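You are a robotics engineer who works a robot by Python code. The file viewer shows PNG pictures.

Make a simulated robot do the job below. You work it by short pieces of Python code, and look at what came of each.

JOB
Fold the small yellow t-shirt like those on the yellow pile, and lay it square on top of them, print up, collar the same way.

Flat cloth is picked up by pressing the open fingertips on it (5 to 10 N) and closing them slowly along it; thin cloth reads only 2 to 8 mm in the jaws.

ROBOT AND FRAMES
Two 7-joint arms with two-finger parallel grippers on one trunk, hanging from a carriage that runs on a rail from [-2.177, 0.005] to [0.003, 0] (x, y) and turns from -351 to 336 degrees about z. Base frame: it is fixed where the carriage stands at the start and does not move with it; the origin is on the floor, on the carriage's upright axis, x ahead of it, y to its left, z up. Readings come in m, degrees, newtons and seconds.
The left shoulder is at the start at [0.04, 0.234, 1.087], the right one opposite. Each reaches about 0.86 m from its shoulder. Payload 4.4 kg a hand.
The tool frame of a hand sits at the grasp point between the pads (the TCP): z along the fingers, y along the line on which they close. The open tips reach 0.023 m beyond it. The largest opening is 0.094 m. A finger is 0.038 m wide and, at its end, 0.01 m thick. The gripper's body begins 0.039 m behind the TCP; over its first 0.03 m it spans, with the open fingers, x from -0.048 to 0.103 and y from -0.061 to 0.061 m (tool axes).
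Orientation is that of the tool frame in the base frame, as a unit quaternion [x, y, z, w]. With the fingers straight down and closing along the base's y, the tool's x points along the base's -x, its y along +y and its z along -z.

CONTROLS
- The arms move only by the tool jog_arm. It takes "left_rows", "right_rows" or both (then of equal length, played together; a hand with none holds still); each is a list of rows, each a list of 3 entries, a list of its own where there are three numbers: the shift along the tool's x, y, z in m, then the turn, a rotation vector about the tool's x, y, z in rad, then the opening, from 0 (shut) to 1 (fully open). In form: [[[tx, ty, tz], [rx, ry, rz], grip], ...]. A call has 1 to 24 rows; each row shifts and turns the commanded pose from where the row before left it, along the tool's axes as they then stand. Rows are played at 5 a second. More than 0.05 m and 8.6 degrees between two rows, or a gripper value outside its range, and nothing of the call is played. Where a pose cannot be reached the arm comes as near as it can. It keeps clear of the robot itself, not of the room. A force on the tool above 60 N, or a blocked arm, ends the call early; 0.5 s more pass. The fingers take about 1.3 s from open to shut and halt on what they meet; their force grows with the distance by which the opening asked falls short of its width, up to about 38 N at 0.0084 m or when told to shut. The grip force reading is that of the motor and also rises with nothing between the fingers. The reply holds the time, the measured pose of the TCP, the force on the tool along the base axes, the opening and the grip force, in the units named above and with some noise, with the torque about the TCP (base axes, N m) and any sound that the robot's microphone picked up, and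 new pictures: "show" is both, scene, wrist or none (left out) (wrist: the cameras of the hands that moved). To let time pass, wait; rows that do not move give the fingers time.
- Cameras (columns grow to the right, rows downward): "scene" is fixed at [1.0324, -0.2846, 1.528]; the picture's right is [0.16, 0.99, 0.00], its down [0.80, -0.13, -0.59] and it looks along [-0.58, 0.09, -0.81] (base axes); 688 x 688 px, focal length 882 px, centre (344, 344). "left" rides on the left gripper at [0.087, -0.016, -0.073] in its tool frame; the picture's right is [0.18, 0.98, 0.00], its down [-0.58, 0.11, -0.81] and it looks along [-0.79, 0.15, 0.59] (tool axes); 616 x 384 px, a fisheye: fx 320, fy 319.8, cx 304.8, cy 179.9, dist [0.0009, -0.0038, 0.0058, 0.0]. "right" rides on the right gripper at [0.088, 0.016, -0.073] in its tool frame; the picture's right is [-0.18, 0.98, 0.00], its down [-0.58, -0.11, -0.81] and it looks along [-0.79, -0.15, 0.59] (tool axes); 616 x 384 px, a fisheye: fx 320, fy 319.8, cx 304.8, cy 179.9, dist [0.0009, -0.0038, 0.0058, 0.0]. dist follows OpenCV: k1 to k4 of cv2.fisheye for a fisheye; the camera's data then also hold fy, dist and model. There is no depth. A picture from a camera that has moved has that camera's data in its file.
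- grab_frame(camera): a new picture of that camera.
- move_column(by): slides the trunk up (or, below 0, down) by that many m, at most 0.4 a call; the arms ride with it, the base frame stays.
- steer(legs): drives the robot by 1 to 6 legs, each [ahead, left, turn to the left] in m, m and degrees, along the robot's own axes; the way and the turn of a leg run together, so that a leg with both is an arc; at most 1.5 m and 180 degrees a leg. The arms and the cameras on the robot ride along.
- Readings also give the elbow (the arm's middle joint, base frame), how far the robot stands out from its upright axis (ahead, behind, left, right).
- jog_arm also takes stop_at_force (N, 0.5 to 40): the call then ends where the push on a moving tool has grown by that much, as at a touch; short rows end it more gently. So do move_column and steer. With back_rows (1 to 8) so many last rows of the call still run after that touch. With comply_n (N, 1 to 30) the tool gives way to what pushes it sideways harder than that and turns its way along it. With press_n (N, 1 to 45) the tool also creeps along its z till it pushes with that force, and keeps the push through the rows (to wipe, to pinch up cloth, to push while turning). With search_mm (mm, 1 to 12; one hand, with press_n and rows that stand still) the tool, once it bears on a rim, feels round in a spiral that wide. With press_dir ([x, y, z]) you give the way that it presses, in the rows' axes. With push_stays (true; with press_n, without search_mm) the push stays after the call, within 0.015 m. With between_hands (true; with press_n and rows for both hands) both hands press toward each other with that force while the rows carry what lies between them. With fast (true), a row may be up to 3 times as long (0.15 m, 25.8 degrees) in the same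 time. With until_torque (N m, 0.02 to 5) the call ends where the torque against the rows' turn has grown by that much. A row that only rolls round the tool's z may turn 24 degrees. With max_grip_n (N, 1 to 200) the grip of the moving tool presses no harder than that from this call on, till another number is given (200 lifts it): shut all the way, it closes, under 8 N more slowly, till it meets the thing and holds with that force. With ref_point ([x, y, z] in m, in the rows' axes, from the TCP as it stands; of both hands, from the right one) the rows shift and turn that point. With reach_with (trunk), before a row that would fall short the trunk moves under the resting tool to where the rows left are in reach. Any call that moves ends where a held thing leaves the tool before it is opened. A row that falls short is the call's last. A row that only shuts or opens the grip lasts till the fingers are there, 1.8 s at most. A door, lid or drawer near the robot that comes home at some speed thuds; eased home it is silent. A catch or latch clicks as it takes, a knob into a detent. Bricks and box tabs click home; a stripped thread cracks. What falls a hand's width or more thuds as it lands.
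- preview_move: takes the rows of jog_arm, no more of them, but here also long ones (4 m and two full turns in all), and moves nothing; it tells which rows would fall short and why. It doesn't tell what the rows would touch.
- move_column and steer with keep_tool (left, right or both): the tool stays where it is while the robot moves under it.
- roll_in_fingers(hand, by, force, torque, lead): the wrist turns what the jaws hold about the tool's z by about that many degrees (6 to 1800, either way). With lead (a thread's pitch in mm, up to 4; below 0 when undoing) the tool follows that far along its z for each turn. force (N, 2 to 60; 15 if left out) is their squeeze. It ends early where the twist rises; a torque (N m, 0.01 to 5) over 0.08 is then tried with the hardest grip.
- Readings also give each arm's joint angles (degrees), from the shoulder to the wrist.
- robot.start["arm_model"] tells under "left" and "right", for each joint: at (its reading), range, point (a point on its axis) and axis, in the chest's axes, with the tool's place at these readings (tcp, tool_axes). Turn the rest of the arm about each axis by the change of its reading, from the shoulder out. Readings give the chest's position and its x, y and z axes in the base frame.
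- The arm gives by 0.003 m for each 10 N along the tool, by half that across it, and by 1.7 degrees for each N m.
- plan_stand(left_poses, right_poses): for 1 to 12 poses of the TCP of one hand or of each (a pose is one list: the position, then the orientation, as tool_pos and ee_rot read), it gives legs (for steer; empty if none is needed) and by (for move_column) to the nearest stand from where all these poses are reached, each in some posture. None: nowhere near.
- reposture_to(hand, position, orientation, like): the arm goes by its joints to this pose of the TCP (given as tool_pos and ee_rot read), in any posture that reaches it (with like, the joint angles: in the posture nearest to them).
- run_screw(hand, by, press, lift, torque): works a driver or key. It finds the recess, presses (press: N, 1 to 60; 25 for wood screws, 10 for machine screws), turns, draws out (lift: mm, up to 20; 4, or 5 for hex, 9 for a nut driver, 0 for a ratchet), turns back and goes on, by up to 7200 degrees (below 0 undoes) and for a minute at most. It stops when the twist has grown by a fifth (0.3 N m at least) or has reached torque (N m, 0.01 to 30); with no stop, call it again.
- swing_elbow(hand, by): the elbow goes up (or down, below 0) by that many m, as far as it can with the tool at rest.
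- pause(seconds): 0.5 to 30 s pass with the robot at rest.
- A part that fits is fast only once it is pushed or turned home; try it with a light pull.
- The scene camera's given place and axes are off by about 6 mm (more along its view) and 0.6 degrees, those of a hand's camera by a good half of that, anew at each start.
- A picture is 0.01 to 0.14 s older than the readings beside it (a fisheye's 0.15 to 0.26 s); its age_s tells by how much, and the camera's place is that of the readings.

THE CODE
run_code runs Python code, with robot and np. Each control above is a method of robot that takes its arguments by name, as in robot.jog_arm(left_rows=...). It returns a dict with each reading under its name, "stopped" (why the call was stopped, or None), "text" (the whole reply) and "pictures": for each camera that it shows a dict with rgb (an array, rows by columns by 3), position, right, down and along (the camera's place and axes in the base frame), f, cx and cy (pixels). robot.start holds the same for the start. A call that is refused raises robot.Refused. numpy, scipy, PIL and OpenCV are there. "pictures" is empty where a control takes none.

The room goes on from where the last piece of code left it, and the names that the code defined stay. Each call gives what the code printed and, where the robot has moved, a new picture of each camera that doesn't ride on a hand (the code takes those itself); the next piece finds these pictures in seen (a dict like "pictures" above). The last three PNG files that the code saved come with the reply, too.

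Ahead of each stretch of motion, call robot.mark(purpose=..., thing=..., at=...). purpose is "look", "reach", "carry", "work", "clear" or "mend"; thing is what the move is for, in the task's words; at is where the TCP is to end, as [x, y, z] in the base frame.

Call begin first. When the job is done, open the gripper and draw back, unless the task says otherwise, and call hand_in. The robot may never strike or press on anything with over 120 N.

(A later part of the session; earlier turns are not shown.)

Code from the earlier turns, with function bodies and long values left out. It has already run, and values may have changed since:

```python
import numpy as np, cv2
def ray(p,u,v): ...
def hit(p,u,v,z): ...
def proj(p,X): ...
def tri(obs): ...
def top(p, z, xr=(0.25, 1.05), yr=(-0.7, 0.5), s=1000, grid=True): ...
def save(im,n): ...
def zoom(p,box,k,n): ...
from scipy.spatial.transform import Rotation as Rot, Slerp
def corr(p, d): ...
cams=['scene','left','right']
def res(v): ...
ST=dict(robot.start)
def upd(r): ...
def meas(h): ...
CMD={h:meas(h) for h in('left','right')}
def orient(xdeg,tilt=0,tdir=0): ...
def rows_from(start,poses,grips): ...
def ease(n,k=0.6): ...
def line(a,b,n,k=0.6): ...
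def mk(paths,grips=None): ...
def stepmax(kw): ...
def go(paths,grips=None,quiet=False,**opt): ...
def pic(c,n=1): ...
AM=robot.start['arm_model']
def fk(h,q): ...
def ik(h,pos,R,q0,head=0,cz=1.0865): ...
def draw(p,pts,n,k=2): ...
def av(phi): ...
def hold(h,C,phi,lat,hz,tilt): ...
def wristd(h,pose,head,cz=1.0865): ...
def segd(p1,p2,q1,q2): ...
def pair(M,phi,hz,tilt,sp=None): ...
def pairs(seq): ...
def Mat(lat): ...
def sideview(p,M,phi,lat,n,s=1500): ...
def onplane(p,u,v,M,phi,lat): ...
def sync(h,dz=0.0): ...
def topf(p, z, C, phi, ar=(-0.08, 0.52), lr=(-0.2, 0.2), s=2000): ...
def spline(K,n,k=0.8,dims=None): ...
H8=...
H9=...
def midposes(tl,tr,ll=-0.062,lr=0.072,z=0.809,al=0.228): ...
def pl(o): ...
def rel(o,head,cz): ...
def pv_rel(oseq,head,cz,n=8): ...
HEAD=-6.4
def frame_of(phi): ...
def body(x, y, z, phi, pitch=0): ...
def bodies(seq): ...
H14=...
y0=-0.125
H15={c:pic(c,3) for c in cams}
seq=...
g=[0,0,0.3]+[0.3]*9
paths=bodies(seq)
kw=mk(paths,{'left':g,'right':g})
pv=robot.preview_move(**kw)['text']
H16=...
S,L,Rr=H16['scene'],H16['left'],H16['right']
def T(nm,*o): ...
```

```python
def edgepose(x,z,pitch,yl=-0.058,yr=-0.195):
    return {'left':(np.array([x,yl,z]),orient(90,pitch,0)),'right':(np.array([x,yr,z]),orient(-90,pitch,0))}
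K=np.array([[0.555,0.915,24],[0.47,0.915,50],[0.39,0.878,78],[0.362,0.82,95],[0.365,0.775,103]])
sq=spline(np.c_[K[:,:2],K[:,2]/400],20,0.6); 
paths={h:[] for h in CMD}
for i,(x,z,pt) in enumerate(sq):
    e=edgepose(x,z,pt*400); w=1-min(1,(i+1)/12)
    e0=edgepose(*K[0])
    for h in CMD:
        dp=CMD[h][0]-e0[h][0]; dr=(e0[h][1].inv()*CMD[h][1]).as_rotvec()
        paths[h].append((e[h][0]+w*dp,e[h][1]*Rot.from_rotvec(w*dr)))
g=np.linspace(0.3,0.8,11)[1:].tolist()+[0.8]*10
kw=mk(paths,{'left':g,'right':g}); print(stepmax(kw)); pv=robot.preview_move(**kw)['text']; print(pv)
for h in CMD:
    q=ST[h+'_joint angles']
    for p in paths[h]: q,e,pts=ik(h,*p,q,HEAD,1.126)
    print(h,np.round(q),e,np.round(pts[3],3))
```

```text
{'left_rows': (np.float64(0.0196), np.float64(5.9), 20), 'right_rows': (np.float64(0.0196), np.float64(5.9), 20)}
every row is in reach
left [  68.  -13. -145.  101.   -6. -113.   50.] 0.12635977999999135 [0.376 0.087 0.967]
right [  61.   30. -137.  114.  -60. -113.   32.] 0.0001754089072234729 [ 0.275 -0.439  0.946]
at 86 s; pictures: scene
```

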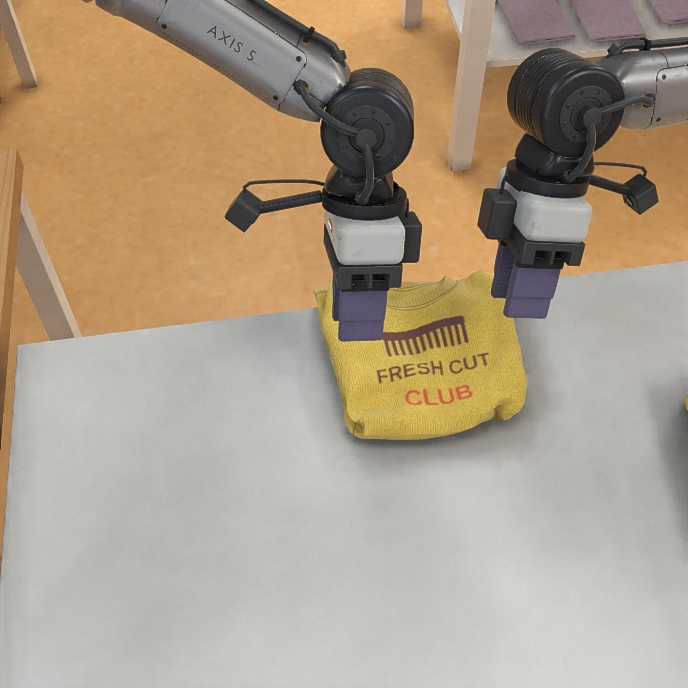

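```python
rng=np.random.default_rng(0)
e=edgepose(0.365,0.778,98)
for h in e:
    sols=[]
    lo,hi=np.array(AM[h]['range']).T
    for i in range(40):
        q0=np.array([rng.uniform(-20,110),rng.uniform(0,100),rng.uniform(-140,-20),rng.uniform(70,120),rng.uniform(-90,30),rng.uniform(-110,-30),rng.uniform(-60,100)])
        q,err,pts=ik(h,*e[h],q0,HEAD,1.126)
        if err<1e-3: sols.append((q,pts[3]))
    sols.sort(key=lambda s:s[1][0])
    for q,el in sols[::4]+sols[-1:]: print(h,np.round(q),np.round(el,3))
# wooden table's corner next to the robot
print(tri([(H14['scene'],18,150),(H14['left'],142,155)]))
```

```text
left [  4.   9. -66. 102. -90. -73.  -4.] [0.106 0.254 0.753]
left [  8.  11. -71. 102. -86. -78.  -3.] [0.133 0.261 0.758]
left [ 14.  12. -78. 102. -82. -84.  -3.] [0.166 0.266 0.766]
left [ 17.  13. -81. 103. -79. -88.  -2.] [0.185 0.268 0.772]
left [ 21.  13. -86. 102. -76. -93.  -1.] [0.209 0.268 0.781]
left [ 24.  13. -89. 102. -74. -95.  -0.] [0.221 0.267 0.786]
left [  32.   13.  -99.  102.  -67. -104.    3.] [0.265 0.259 0.809]
left [  38.   11. -106.  102.  -61. -110.    6.] [0.294 0.248 0.828]
left [  41.   11. -109.  102.  -59. -113.    8.] [0.306 0.242 0.838]
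left [  41.   11. -109.  102.  -59. -113.    8.] [0.306 0.242 0.838]
left [  41.   11. -109.  102.  -59. -113.    8.] [0.306 0.242 0.838]
right [ -2.  37. -53. 117. -85. -53.  12.] [-0.004 -0.441  0.811]
right [ 14.  43. -75. 117. -78. -69.  15.] [ 0.068 -0.479  0.843]
right [ 20.  44. -81. 117. -76. -73.  16.] [ 0.088 -0.485  0.853]
right [ 28.  44. -91. 117. -74. -79.  17.] [ 0.12  -0.49   0.869]
right [  35.   44. -100.  117.  -71.  -85.   19.] [ 0.148 -0.491  0.883]
right [  39.   43. -106.  117.  -69.  -88.   20.] [ 0.166 -0.489  0.892]
right [  45.   41. -114.  117.  -67.  -94.   23.] [ 0.192 -0.485  0.907]
right [  48.   40. -117.  117.  -65.  -96.   24.] [ 0.204 -0.481  0.913]
right [  51.   39. -121.  117.  -64.  -99.   25.] [ 0.218 -0.477  0.921]
right [  65.   29. -140.  117.  -53. -113.   34.] [ 0.287 -0.436  0.961]
right [  65.   29. -140.  117.  -53. -113.   34.] [ 0.287 -0.436  0.961]
(array([ 0.15305131, -0.55203983,  0.78025492]), [array([1.8, 5. ]), array([-2.1,  2. ])])
at 86 s; pictures: none, as the robot has not moved
```

```python
K=np.array([[0.555,0.915,24],[0.47,0.915,48],[0.395,0.878,75],[0.368,0.825,91],[0.372,0.780,98]])
sq=spline(np.c_[K[:,:2],K[:,2]/400],20,0.6)
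paths={h:[] for h in CMD}; e0=edgepose(*K[0])
for i,(x,z,pt) in enumerate(sq):
    e=edgepose(x,z,pt*400); w=1-min(1,(i+1)/12)
    for h in CMD:
        dp=CMD[h][0]-e0[h][0]; dr=(e0[h][1].inv()*CMD[h][1]).as_rotvec()
        paths[h].append((e[h][0]+w*dp,e[h][1]*Rot.from_rotvec(w*dr)))
kw=mk(paths,{'left':g,'right':g}); print(stepmax(kw)); pv=robot.preview_move(**kw)['text']; print(pv)
if pv.startswith('every row'):
    robot.mark(purpose='reach',thing='folded small yellow t-shirt, collar end',at=[0.42,-0.058,0.785])
    r=go(paths,{'left':g,'right':g})
    H17={c:pic(c,2) for c in cams}
    pts=[np.array([0.446,y,0.780]) for y in np.arange(-0.4,0.2,0.04)]
    draw(H17['left'],pts,'a.png');draw(H17['right'],pts,'b.png')
```

```text
{'left_rows': (np.float64(0.0186), np.float64(5.8), 20), 'right_rows': (np.float64(0.0185), np.float64(5.7), 20)}
every row is in reach
t: 92.0
left_tool_pos: [0.3703, -0.0584, 0.7807]
left_ee_rot: [0.466, 0.464, 0.535, 0.531]
left_wrist_force: [-0.3, -1.2, 1.3]
left_wrist_torque: [-0.2, 0.01, -0.4]
left_finger_gap: 0.0748
left_grip_force: 0.0
left_joint angles: [5.2, 9.2, -66.7, 102.5, -87.9, -73.4, -4.3]
left_elbow: [0.115, 0.254, 0.755]
right_tool_pos: [0.3712, -0.196, 0.7781]
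right_ee_rot: [-0.462, 0.463, -0.532, 0.538]
right_wrist_force: [1.3, 2.3, 4.8]
right_wrist_torque: [-0.17, 0.24, -0.17]
right_finger_gap: 0.0748
right_grip_force: 0.0
right_joint angles: [49.5, 40.0, -118.1, 116.6, -64.7, -96.2, 25.0]
right_elbow: [0.21, -0.48, 0.918]
left joints allow a turn about the tool's z of: [170.0, -170.0]
right joints allow a turn about the tool's z of: [150.0, -210.0]
trunk travel left (down, up): [-0.264, 0.506]
robot x, y, heading: [0.0003, -0.0008, -6.5]
stands out: [0.42, 0.09, 0.33, 0.53]
chest position: [0.0, 0.0, 1.1269]
chest axes: [[0.9938, -0.1111, 0.0], [0.1111, 0.9938, 0.0], [0.0, 0.0, 1.0]]
left off aim mm [-1.7 -0.4  0.7] deg 0.42
right off aim mm [-0.8 -1.  -1.9] deg 0.58
at 92 s; pictures: scene, a.png, b.png
```

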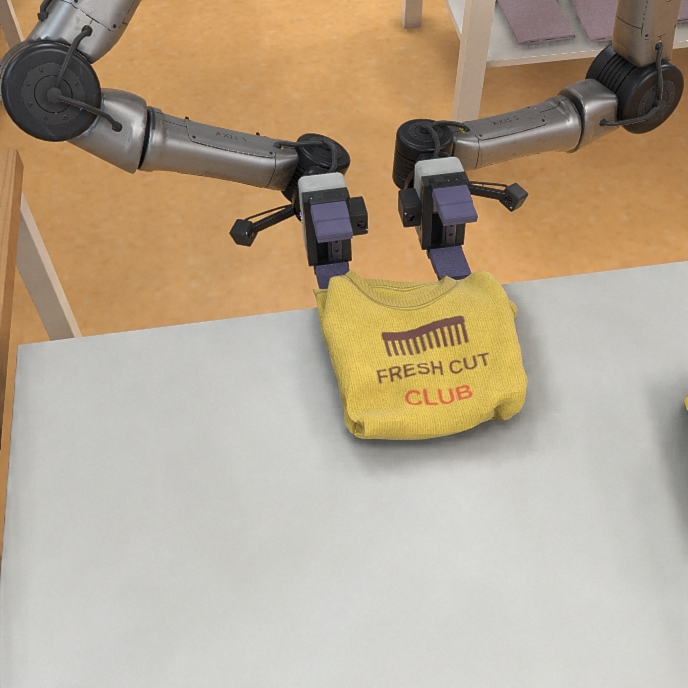

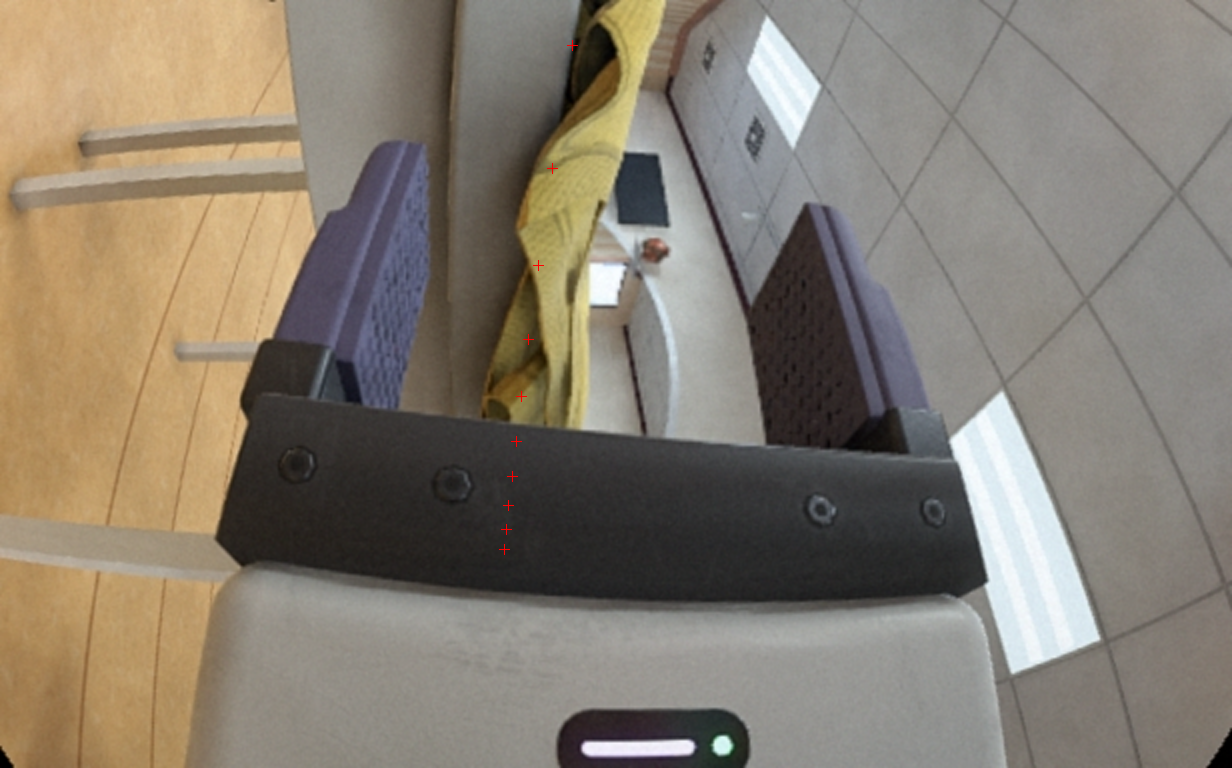

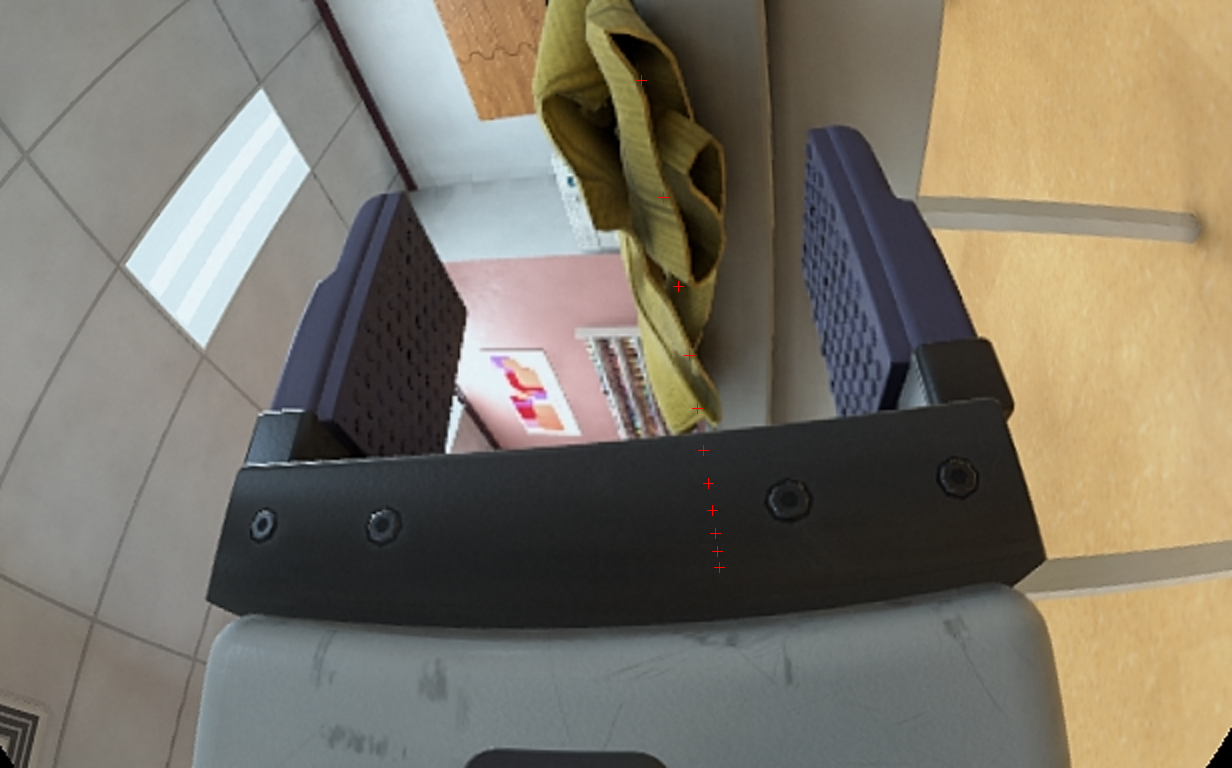

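```python
def front(p,x,yr=(-0.25,0.02),zr=(0.73,0.84),s=4400):
    Y,Z=np.meshgrid(np.arange(yr[1],yr[0],-1/s),np.arange(zr[1],zr[0],-1/s)); X=np.stack([np.full_like(Y,x),Y,Z],-1)
    uv=proj(p,X).astype(np.float32); im=cv2.remap(np.ascontiguousarray(p['rgb']),uv[...,0],uv[...,1],cv2.INTER_CUBIC)
    im=(255*(im/255.)**0.7).astype(np.uint8); ov=im.copy()
    for y in np.arange(np.ceil(yr[0]*50)/50,yr[1],0.02):
        c=int(round((yr[1]-y)*s)); cv2.line(ov,(c,0),(c,im.shape[0]),(0,0,255),1)
        for q in(im,ov): cv2.putText(q,f'{y:.2f}',(c+1,12),0,0.45,(255,0,0),1)
    for z in np.arange(np.ceil(zr[0]*50)/50,zr[1],0.02):
        c=int(round((zr[1]-z)*s)); cv2.line(ov,(0,c),(im.shape[1],c),(0,0,255),1)
        for q in(im,ov): cv2.putText(q,f'{z:.2f}',(1,c-2),0,0.45,(255,0,0),1)
    return cv2.addWeighted(im,0.75,ov,0.25,0)
H17={c:pic(c,4) for c in cams}
save(np.vstack([front(H17['left'],0.42),front(H17['right'],0.42)]),'a.png')
save(top(H17['scene'],0.78,xr=(0.36,0.68),yr=(-0.28,0.03),s=3000),'b.png')
# table edge from earlier hand-camera pictures taken right above it
for nm,p,uvs in[('r8',H8['right'],[(425,5),(470,60),(510,140)]),('r9',H9['right'],[(470,5),(530,110),(575,240)])]:
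    print(nm,np.round(p['position'],3),[np.round(hit(p,*uv,0.780)[:2],4).tolist() for uv in uvs])
```

```text
r8 [ 0.385 -0.322  0.855] [[0.4371, -0.3278], [0.4368, -0.3088], [0.4406, -0.2822]]
r9 [ 0.348 -0.278  0.926] [[0.4284, -0.2757], [0.4343, -0.2146], [0.4448, -0.1159]]
at 92 s; pictures: a.png, b.png
```

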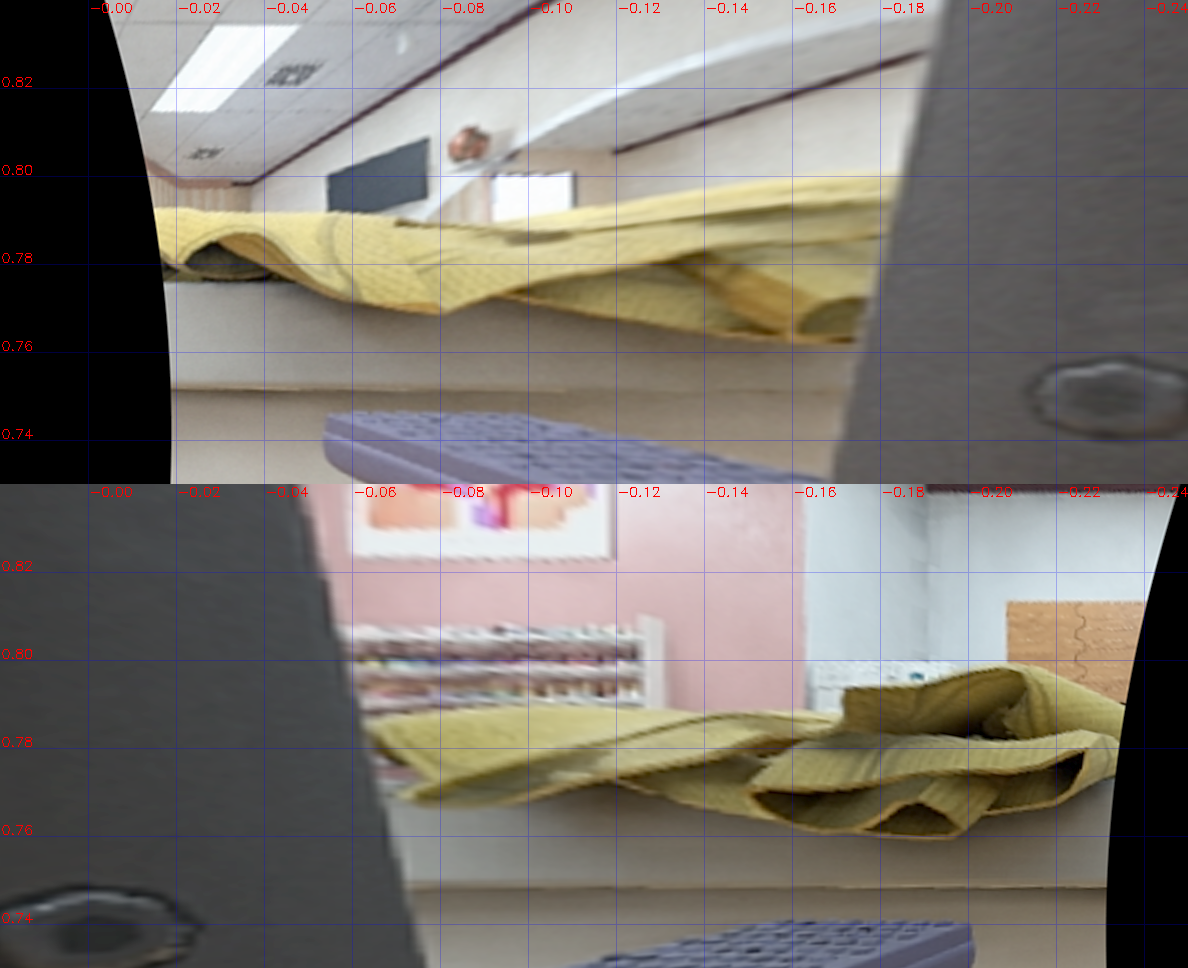

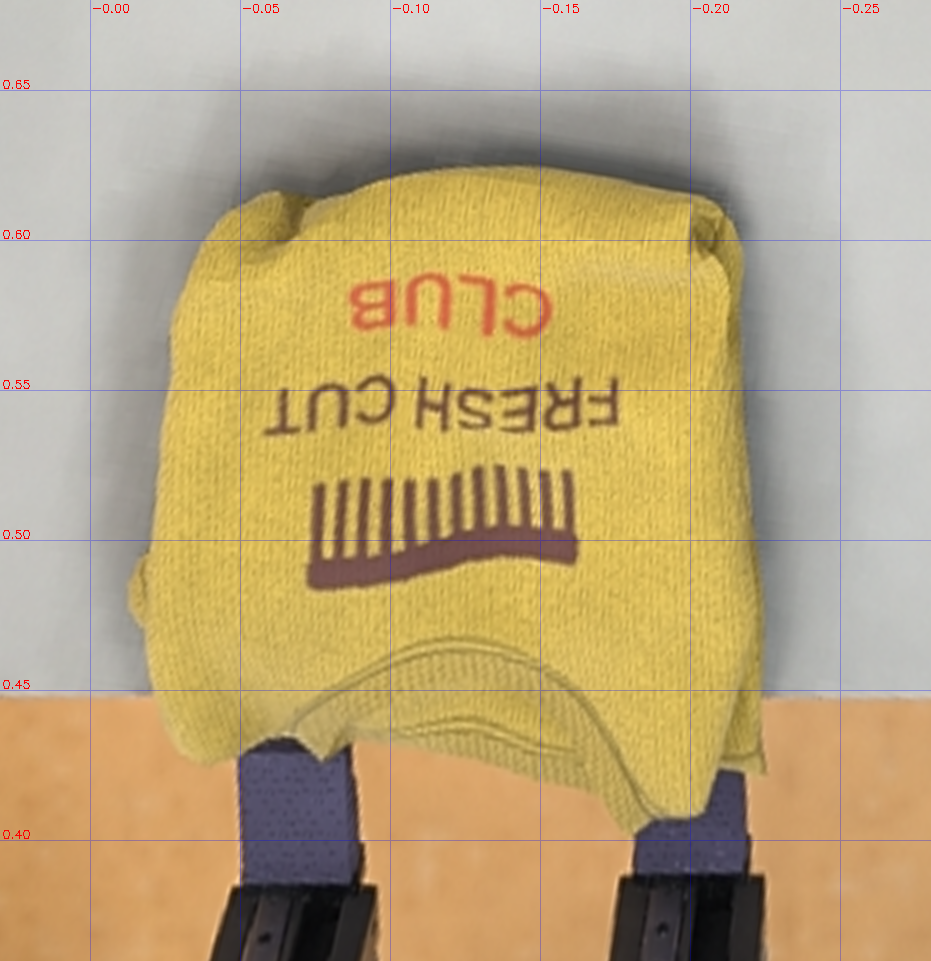

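```python
K=np.array([[0.372,0.780,98],[0.368,0.825,90],[0.395,0.876,72],[0.47,0.905,42],[0.548,0.885,12],[0.575,0.842,0]])
sq=spline(np.c_[K[:,:2],K[:,2]/400],22,0.6)
es=[edgepose(x,z,pt*400) for x,z,pt in sq]; paths={h:[e[h] for e in es] for h in CMD}
g=[0.8]*6+np.linspace(0.8,0.42,11)[1:].tolist()+[0.42]*6
kw=mk(paths,{'left':g,'right':g}); print(stepmax(kw)); pv=robot.preview_move(**kw)['text']; print(pv)
if pv.startswith('every row'):
    robot.mark(purpose='mend',thing='folded small yellow t-shirt: free the hem corner that is tucked under',at=[0.575,-0.058,0.818])
    r=go(paths,{'left':g,'right':g})
    H18={c:pic(c,2) for c in cams}
    draw(H18['left'],[],'a.png');draw(H18['right'],[],'b.png')
```

```text
{'left_rows': (np.float64(0.0192), np.float64(6.8), 22), 'right_rows': (np.float64(0.0192), np.float64(6.8), 22)}
left hand would fall short: row 15, 16, 17, 18, 19 (row 15: the arm would meet the robot's body; short by 0.011 m and 4.0 degrees; another posture of the arm reaches the last pose; with reach_with the robot looks for a place from which the rows are in reach)
at 92 s; pictures: scene
```

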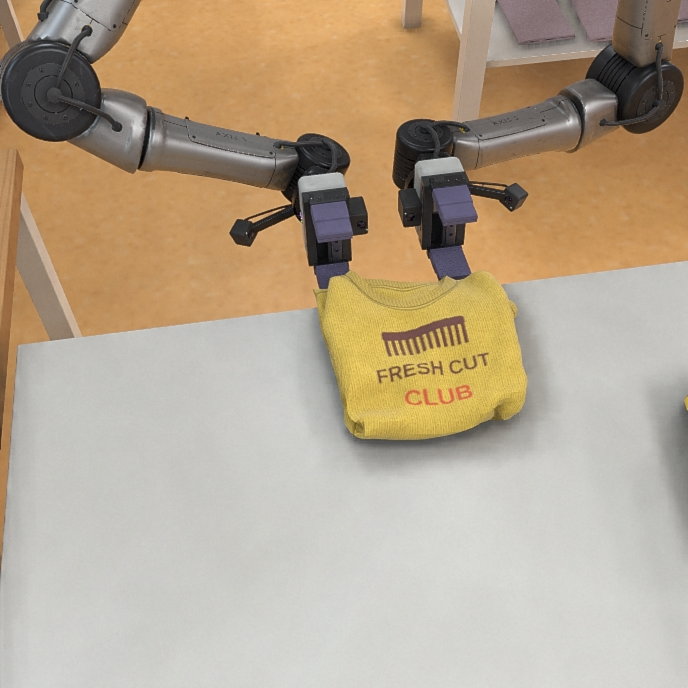

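```python
def swing(K,n=22,**k):
    K=np.array(K,float); sq=spline(np.c_[K[:,:2],K[:,2]/400],n,0.6)
    es=[edgepose(x,z,pt*400,**k) for x,z,pt in sq]; return {h:[e[h] for e in es] for h in CMD}
V={'a':[[0.372,0.780,98],[0.372,0.825,92],[0.41,0.876,82],[0.50,0.90,60],[0.57,0.885,25],[0.575,0.842,0]],
'b':[[0.372,0.780,98],[0.368,0.825,90],[0.395,0.876,72],[0.47,0.915,48],[0.555,0.915,24],[0.575,0.842,0]],
'c':[[0.372,0.780,98],[0.372,0.825,90],[0.405,0.87,75],[0.48,0.89,52],[0.55,0.875,30],[0.57,0.842,20]],
'd':[[0.372,0.780,98],[0.368,0.825,85],[0.385,0.87,55],[0.44,0.89,25],[0.52,0.88,5],[0.575,0.842,0]]}
for k,K in V.items():
    paths=swing(K); 
    print(k,stepmax(mk(paths)),robot.preview_move(**mk(paths))['text'][:260])
```

```text
a {'left_rows': (np.float64(0.0232), np.float64(7.6), 22), 'right_rows': (np.float64(0.0232), np.float64(7.6), 22)} every row is in reach
b {'left_rows': (np.float64(0.0244), np.float64(6.0), 22), 'right_rows': (np.float64(0.0244), np.float64(6.0), 22)} every row is in reach
c {'left_rows': (np.float64(0.0181), np.float64(5.1), 22), 'right_rows': (np.float64(0.0181), np.float64(5.1), 22)} every row is in reach
d {'left_rows': (np.float64(0.0199), np.float64(8.1), 22), 'right_rows': (np.float64(0.0199), np.float64(8.1), 22)} left hand would fall short: row 12, 13, 14, 15, 16, 17 (row 12: the arm would meet the robot's body; short by 0.017 m and 7.0 degrees; another posture of the arm reaches the last pose; with reach_with the robot looks for a place from which the rows are in reac
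at 92 s; pictures: scene
```

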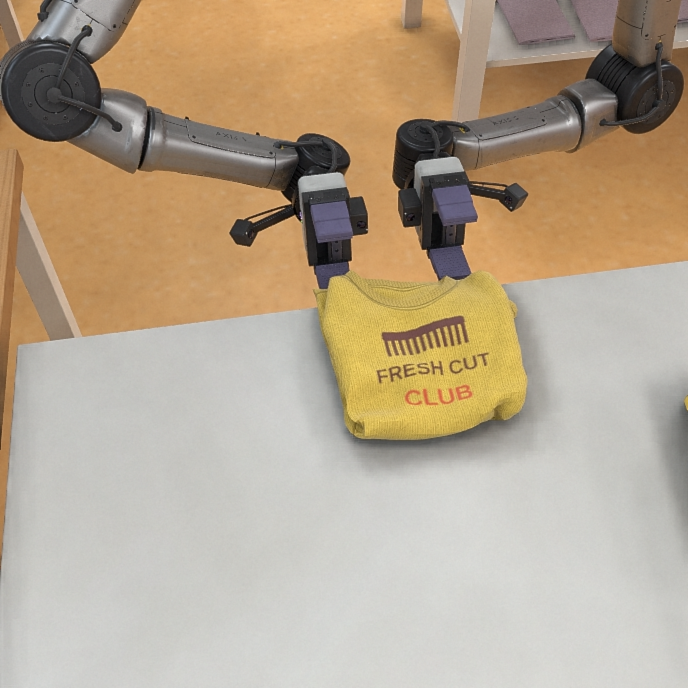

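```python
paths=swing(V['a'],16)
for x in(0.575,0.555,0.535,0.515,0.495,0.485):
    e=edgepose(x,0.817,0)
    for h in e: paths[h].append(e[h])
pv=robot.preview_move(**mk(paths))['text']; print(pv)
paths=swing(V['a'],22); kw=mk(paths,{'left':g,'right':g})
if pv.startswith('every row'):
    robot.mark(purpose='mend',thing='folded small yellow t-shirt: free the hem corner that is tucked under',at=[0.575,-0.058,0.818])
    r=go(paths,{'left':g,'right':g})
    H18={c:pic(c,2) for c in cams}
    draw(H18['left'],[],'a.png');draw(H18['right'],[],'b.png')
```

```text
every row is in reach
t: 98.5
left_tool_pos: [0.5728, -0.0584, 0.8418]
left_ee_rot: [0.708, 0.706, -0.001, -0.001]
left_wrist_force: [0.4, -0.5, 1.4]
left_wrist_torque: [0.08, 0.15, 0.13]
left_finger_gap: 0.0398
left_grip_force: 0.0
left_joint angles: [68.1, 10.6, -75.0, 74.5, 66.5, -94.0, -23.5]
left_elbow: [0.418, 0.229, 0.994]
right_tool_pos: [0.5735, -0.1945, 0.8414]
right_ee_rot: [0.708, -0.706, -0.004, -0.002]
right_wrist_force: [-1.0, 3.2, 3.1]
right_wrist_torque: [-0.65, -0.18, -0.14]
right_finger_gap: 0.0391
right_grip_force: 0.1
right_joint angles: [83.0, 26.4, -99.0, 80.7, 86.1, -76.7, -41.5]
right_elbow: [0.342, -0.414, 1.079]
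left joints allow a turn about the tool's z of: [150.0, -210.0]
right joints allow a turn about the tool's z of: [210.0, -130.0]
trunk travel left (down, up): [-0.264, 0.506]
robot x, y, heading: [0.0003, -0.0008, -6.5]
stands out: [0.65, 0.09, 0.35, 0.45]
chest position: [-0.0001, 0.0001, 1.126]
chest axes: [[0.9938, -0.1111, -0.0001], [0.1111, 0.9938, 0.0], [0.0001, 0.0, 1.0]]
left off aim mm [-2.2 -0.4 -0.2] deg 0.23
right off aim mm [-1.5  0.5 -0.6] deg 0.54
at 98 s; pictures: scene, a.png, b.png
```

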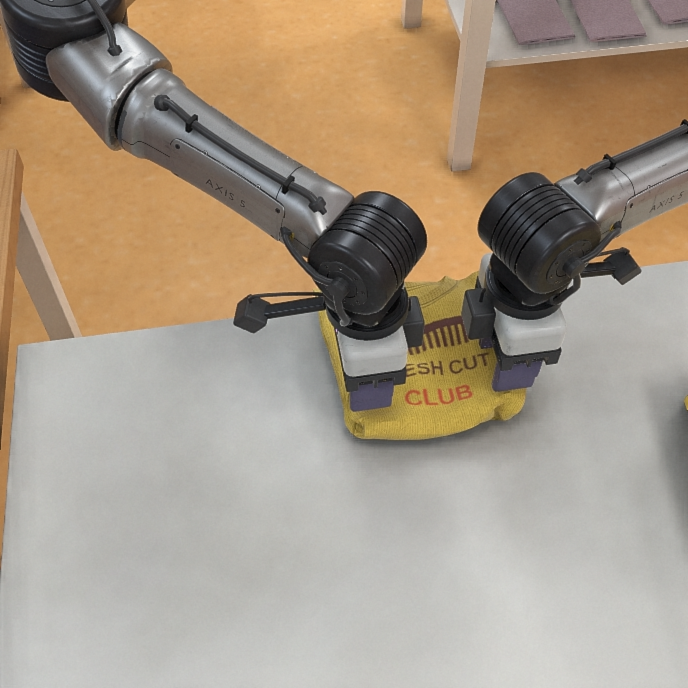

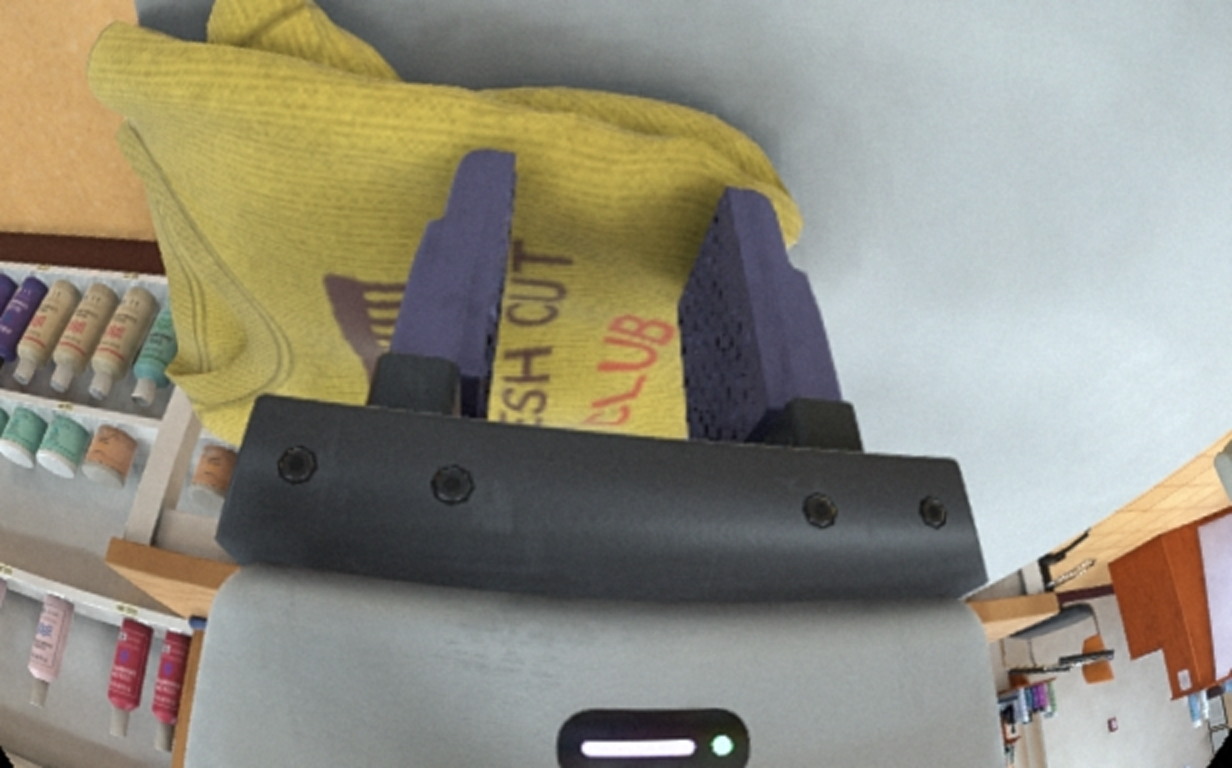

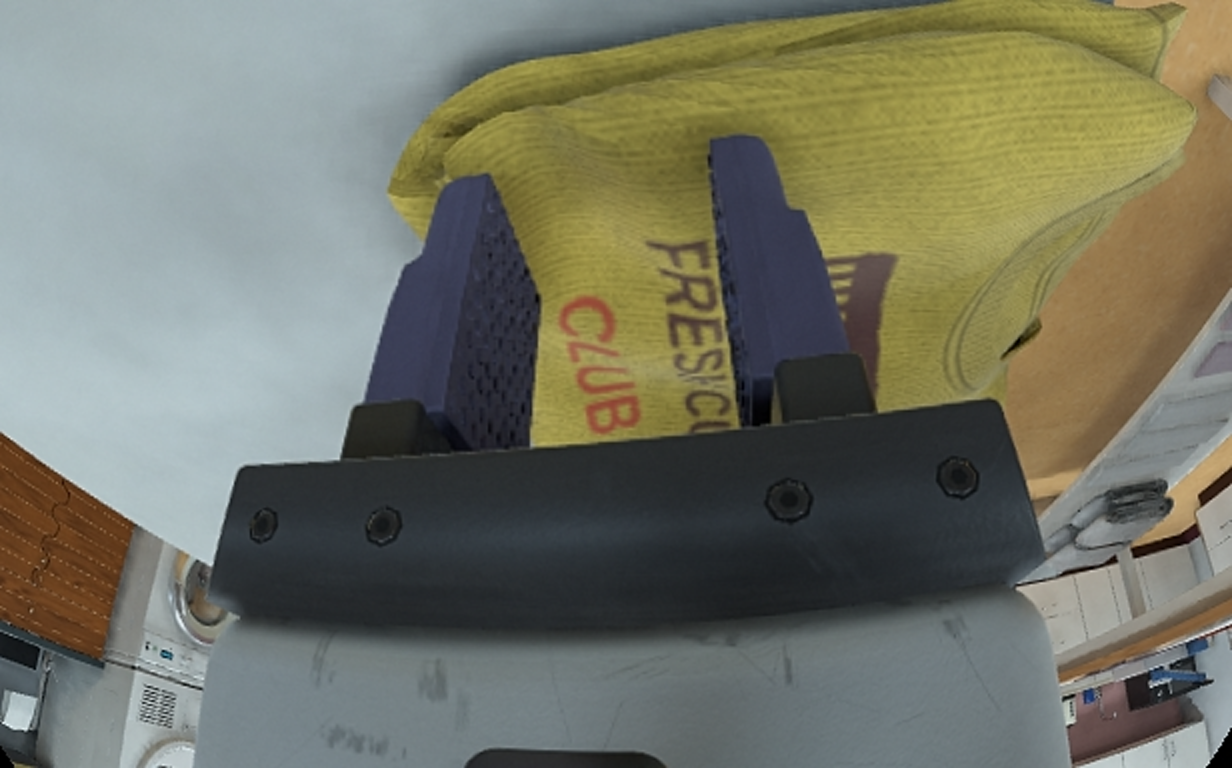

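```python
e=edgepose(0.575,0.817,0)
r=go({h:line(CMD[h],e[h],3,1) for h in e},quiet=True); print(r['left_wrist_force'],r['right_wrist_force'])
e2=edgepose(0.487,0.817,0)
paths={h:[CMD[h]]*4+line(CMD[h],e2[h],12,0.8) for h in e}
robot.mark(purpose='mend',thing='folded small yellow t-shirt: slide it out so the tucked hem corner drops free',at=[0.487,-0.058,0.815])
r=go(paths,press_n=7)
H19={c:pic(c,2) for c in cams}
draw(H19['left'],[],'a.png');draw(H19['right'],[],'b.png')
```

```text
left off aim mm [-2.2 -0.7  1.1] deg 0.23
right off aim mm [-0.6 -0.5 -0.6] deg 0.51
[-0.8, -2.3, 2.4] [-0.5, 1.2, 3.6]
t: 103.5
left_tool_pos: [0.4874, -0.0588, 0.8143]
left_ee_rot: [0.707, 0.707, -0.001, 0.001]
left_wrist_force: [1.7, -0.6, 6.0]
left_wrist_torque: [0.13, 0.18, -0.12]
left_finger_gap: 0.0396
left_grip_force: 0.0
left_joint angles: [61.6, 14.6, -76.8, 92.6, 62.8, -95.8, -10.4]
left_elbow: [0.4, 0.257, 0.956]
right_tool_pos: [0.4881, -0.1952, 0.812]
right_ee_rot: [0.708, -0.706, 0.001, -0.004]
right_wrist_force: [2.7, 0.3, 7.3]
right_wrist_torque: [-0.16, -0.09, -0.11]
right_finger_gap: 0.0389
right_grip_force: 0.0
right_joint angles: [79.6, 34.4, -100.7, 100.4, 78.0, -75.1, -28.1]
right_elbow: [0.311, -0.458, 1.062]
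left joints allow a turn about the tool's z of: [170.0, -200.0]
right joints allow a turn about the tool's z of: [200.0, -140.0]
trunk travel left (down, up): [-0.264, 0.506]
robot x, y, heading: [0.0003, -0.0008, -6.5]
stands out: [0.56, 0.09, 0.37, 0.49]
chest position: [0.0014, -0.0002, 1.126]
chest axes: [[0.9938, -0.1111, 0.0012], [0.1111, 0.9938, -0.0001], [-0.0012, 0.0002, 1.0]]
left off aim mm [ 0.4 -0.8 -2.7] deg 0.16
right off aim mm [ 1.1 -0.2 -5. ] deg 0.5
at 105 s; pictures: scene, a.png, b.png
```

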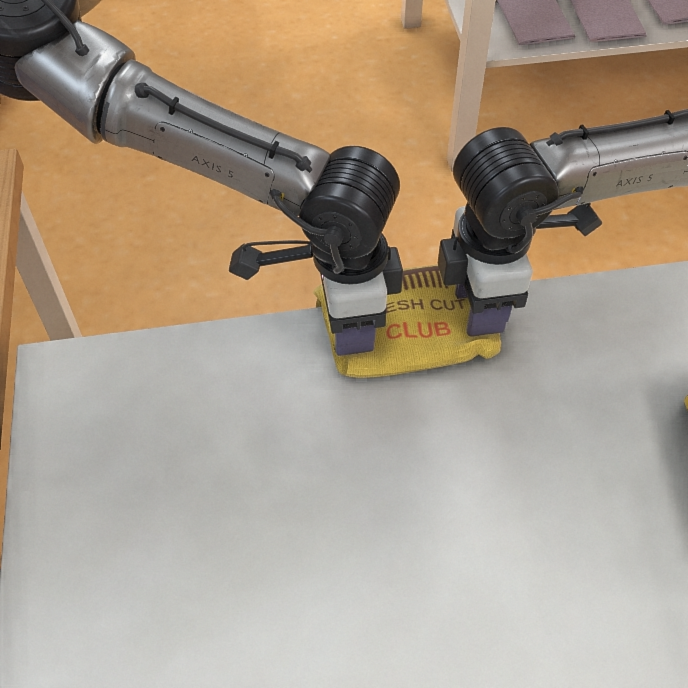

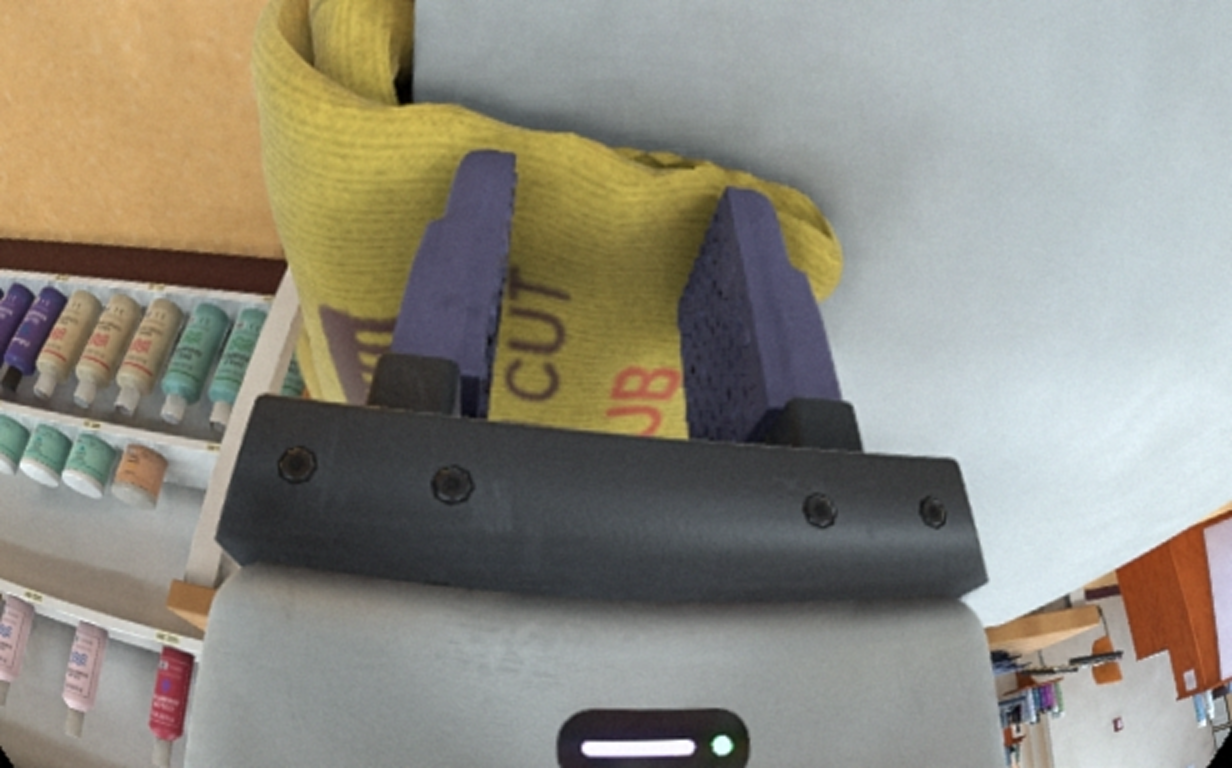

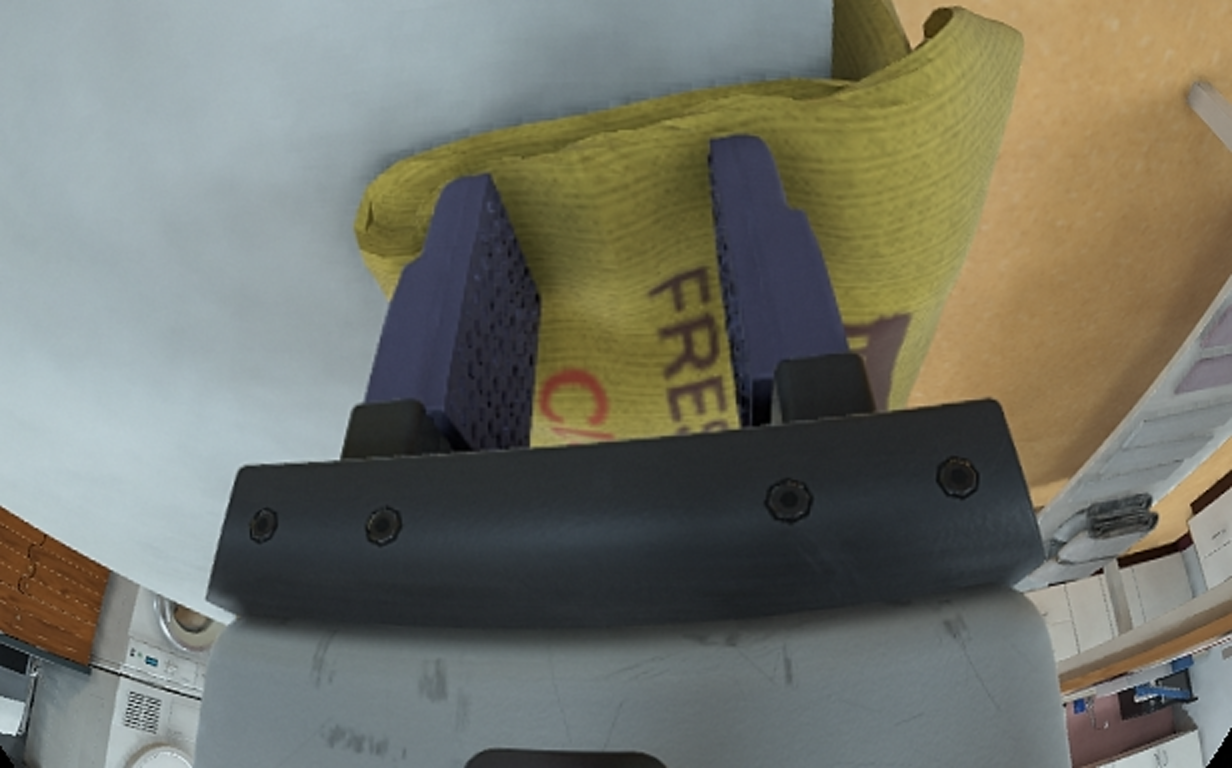

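```python
for h in CMD: CMD[h]=(np.r_[CMD[h][0][:2],meas(h)[0][2]-0.001],CMD[h][1])
paths={h:line(CMD[h],(np.r_[0.571,CMD[h][0][1:]],CMD[h][1]),14,0.8) for h in CMD}
robot.mark(purpose='mend',thing='folded small yellow t-shirt: slide it back with the hem corner straight',at=[0.571,-0.058,0.814])
r=go(paths,press_n=7)
H20={c:pic(c,2) for c in cams}
draw(H20['left'],[],'a.png');draw(H20['right'],[],'b.png')
```

```text
t: 108.4
left_tool_pos: [0.5684, -0.0592, 0.814]
left_ee_rot: [0.708, 0.706, -0.003, -0.001]
left_wrist_force: [-2.3, -1.5, 6.2]
left_wrist_torque: [0.13, 0.19, -0.07]
left_finger_gap: 0.0398
left_grip_force: 0.0
left_joint angles: [65.3, 10.3, -75.1, 73.6, 64.2, -92.3, -24.2]
left_elbow: [0.411, 0.228, 0.977]
right_tool_pos: [0.569, -0.1954, 0.8121]
right_ee_rot: [0.708, -0.706, 0.0, -0.001]
right_wrist_force: [-3.3, 0.9, 5.8]
right_wrist_torque: [-0.28, -0.11, 0.06]
right_finger_gap: 0.0391
right_grip_force: 0.0
right_joint angles: [79.2, 26.3, -97.7, 80.1, 82.4, -76.0, -41.2]
right_elbow: [0.339, -0.413, 1.056]
left joints allow a turn about the tool's z of: [150.0, -230.0]
right joints allow a turn about the tool's z of: [210.0, -130.0]
trunk travel left (down, up): [-0.264, 0.506]
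robot x, y, heading: [0.0003, -0.0008, -6.5]
stands out: [0.64, 0.09, 0.35, 0.45]
chest position: [0.0001, -0.0001, 1.126]
chest axes: [[0.9938, -0.1111, 0.0001], [0.1111, 0.9938, -0.0001], [-0.0001, 0.0002, 1.0]]
left off aim mm [-2.6 -1.2  0.7] deg 0.4
right off aim mm [-2.  -0.4  1.1] deg 0.2
at 109 s; pictures: scene, a.png, b.png
```

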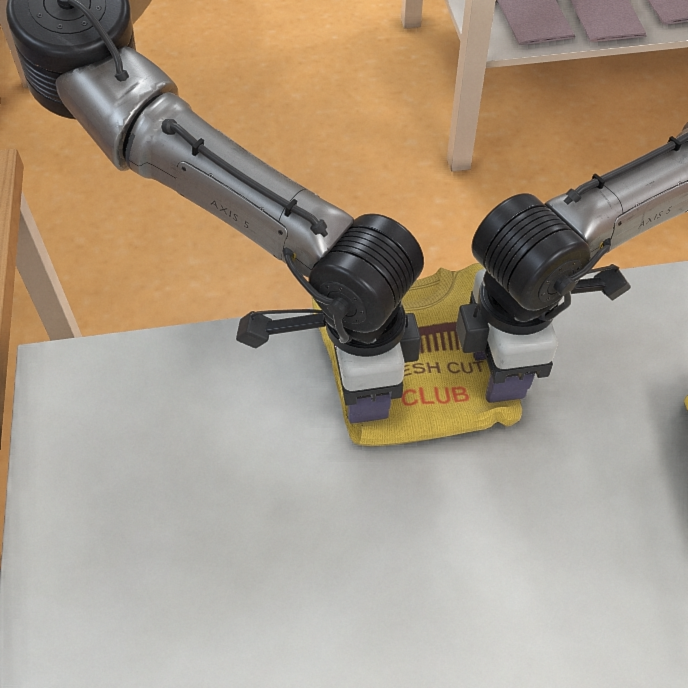

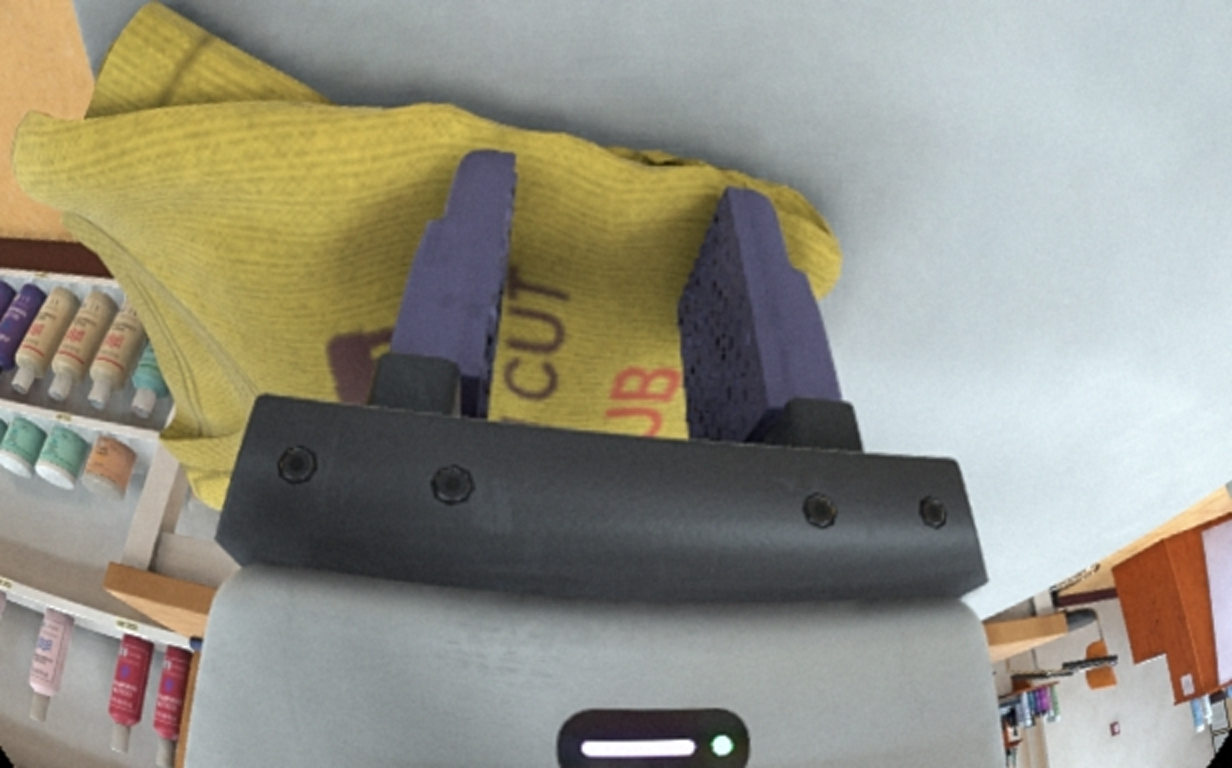

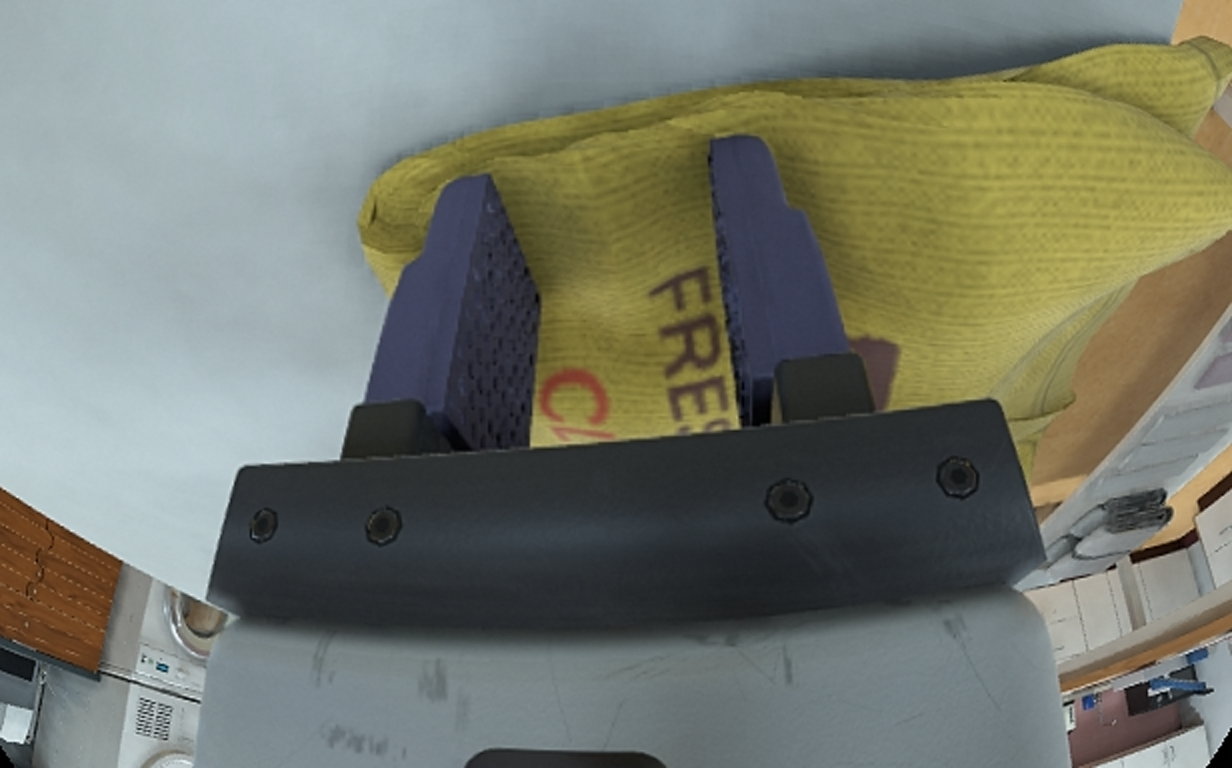

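```python
H20={c:pic(c,4) for c in cams}
save(top(H20['left'],0.785,xr=(0.36,0.68),yr=(-0.28,0.05),s=3000),'a.png')
save(top(H20['right'],0.785,xr=(0.36,0.68),yr=(-0.28,0.05),s=3000),'b.png')
save(top(H18['left'],0.785,xr=(0.36,0.68),yr=(-0.28,0.05),s=3000),'c.png')
```

```text
at 109 s; pictures: a.png, b.png, c.png
```

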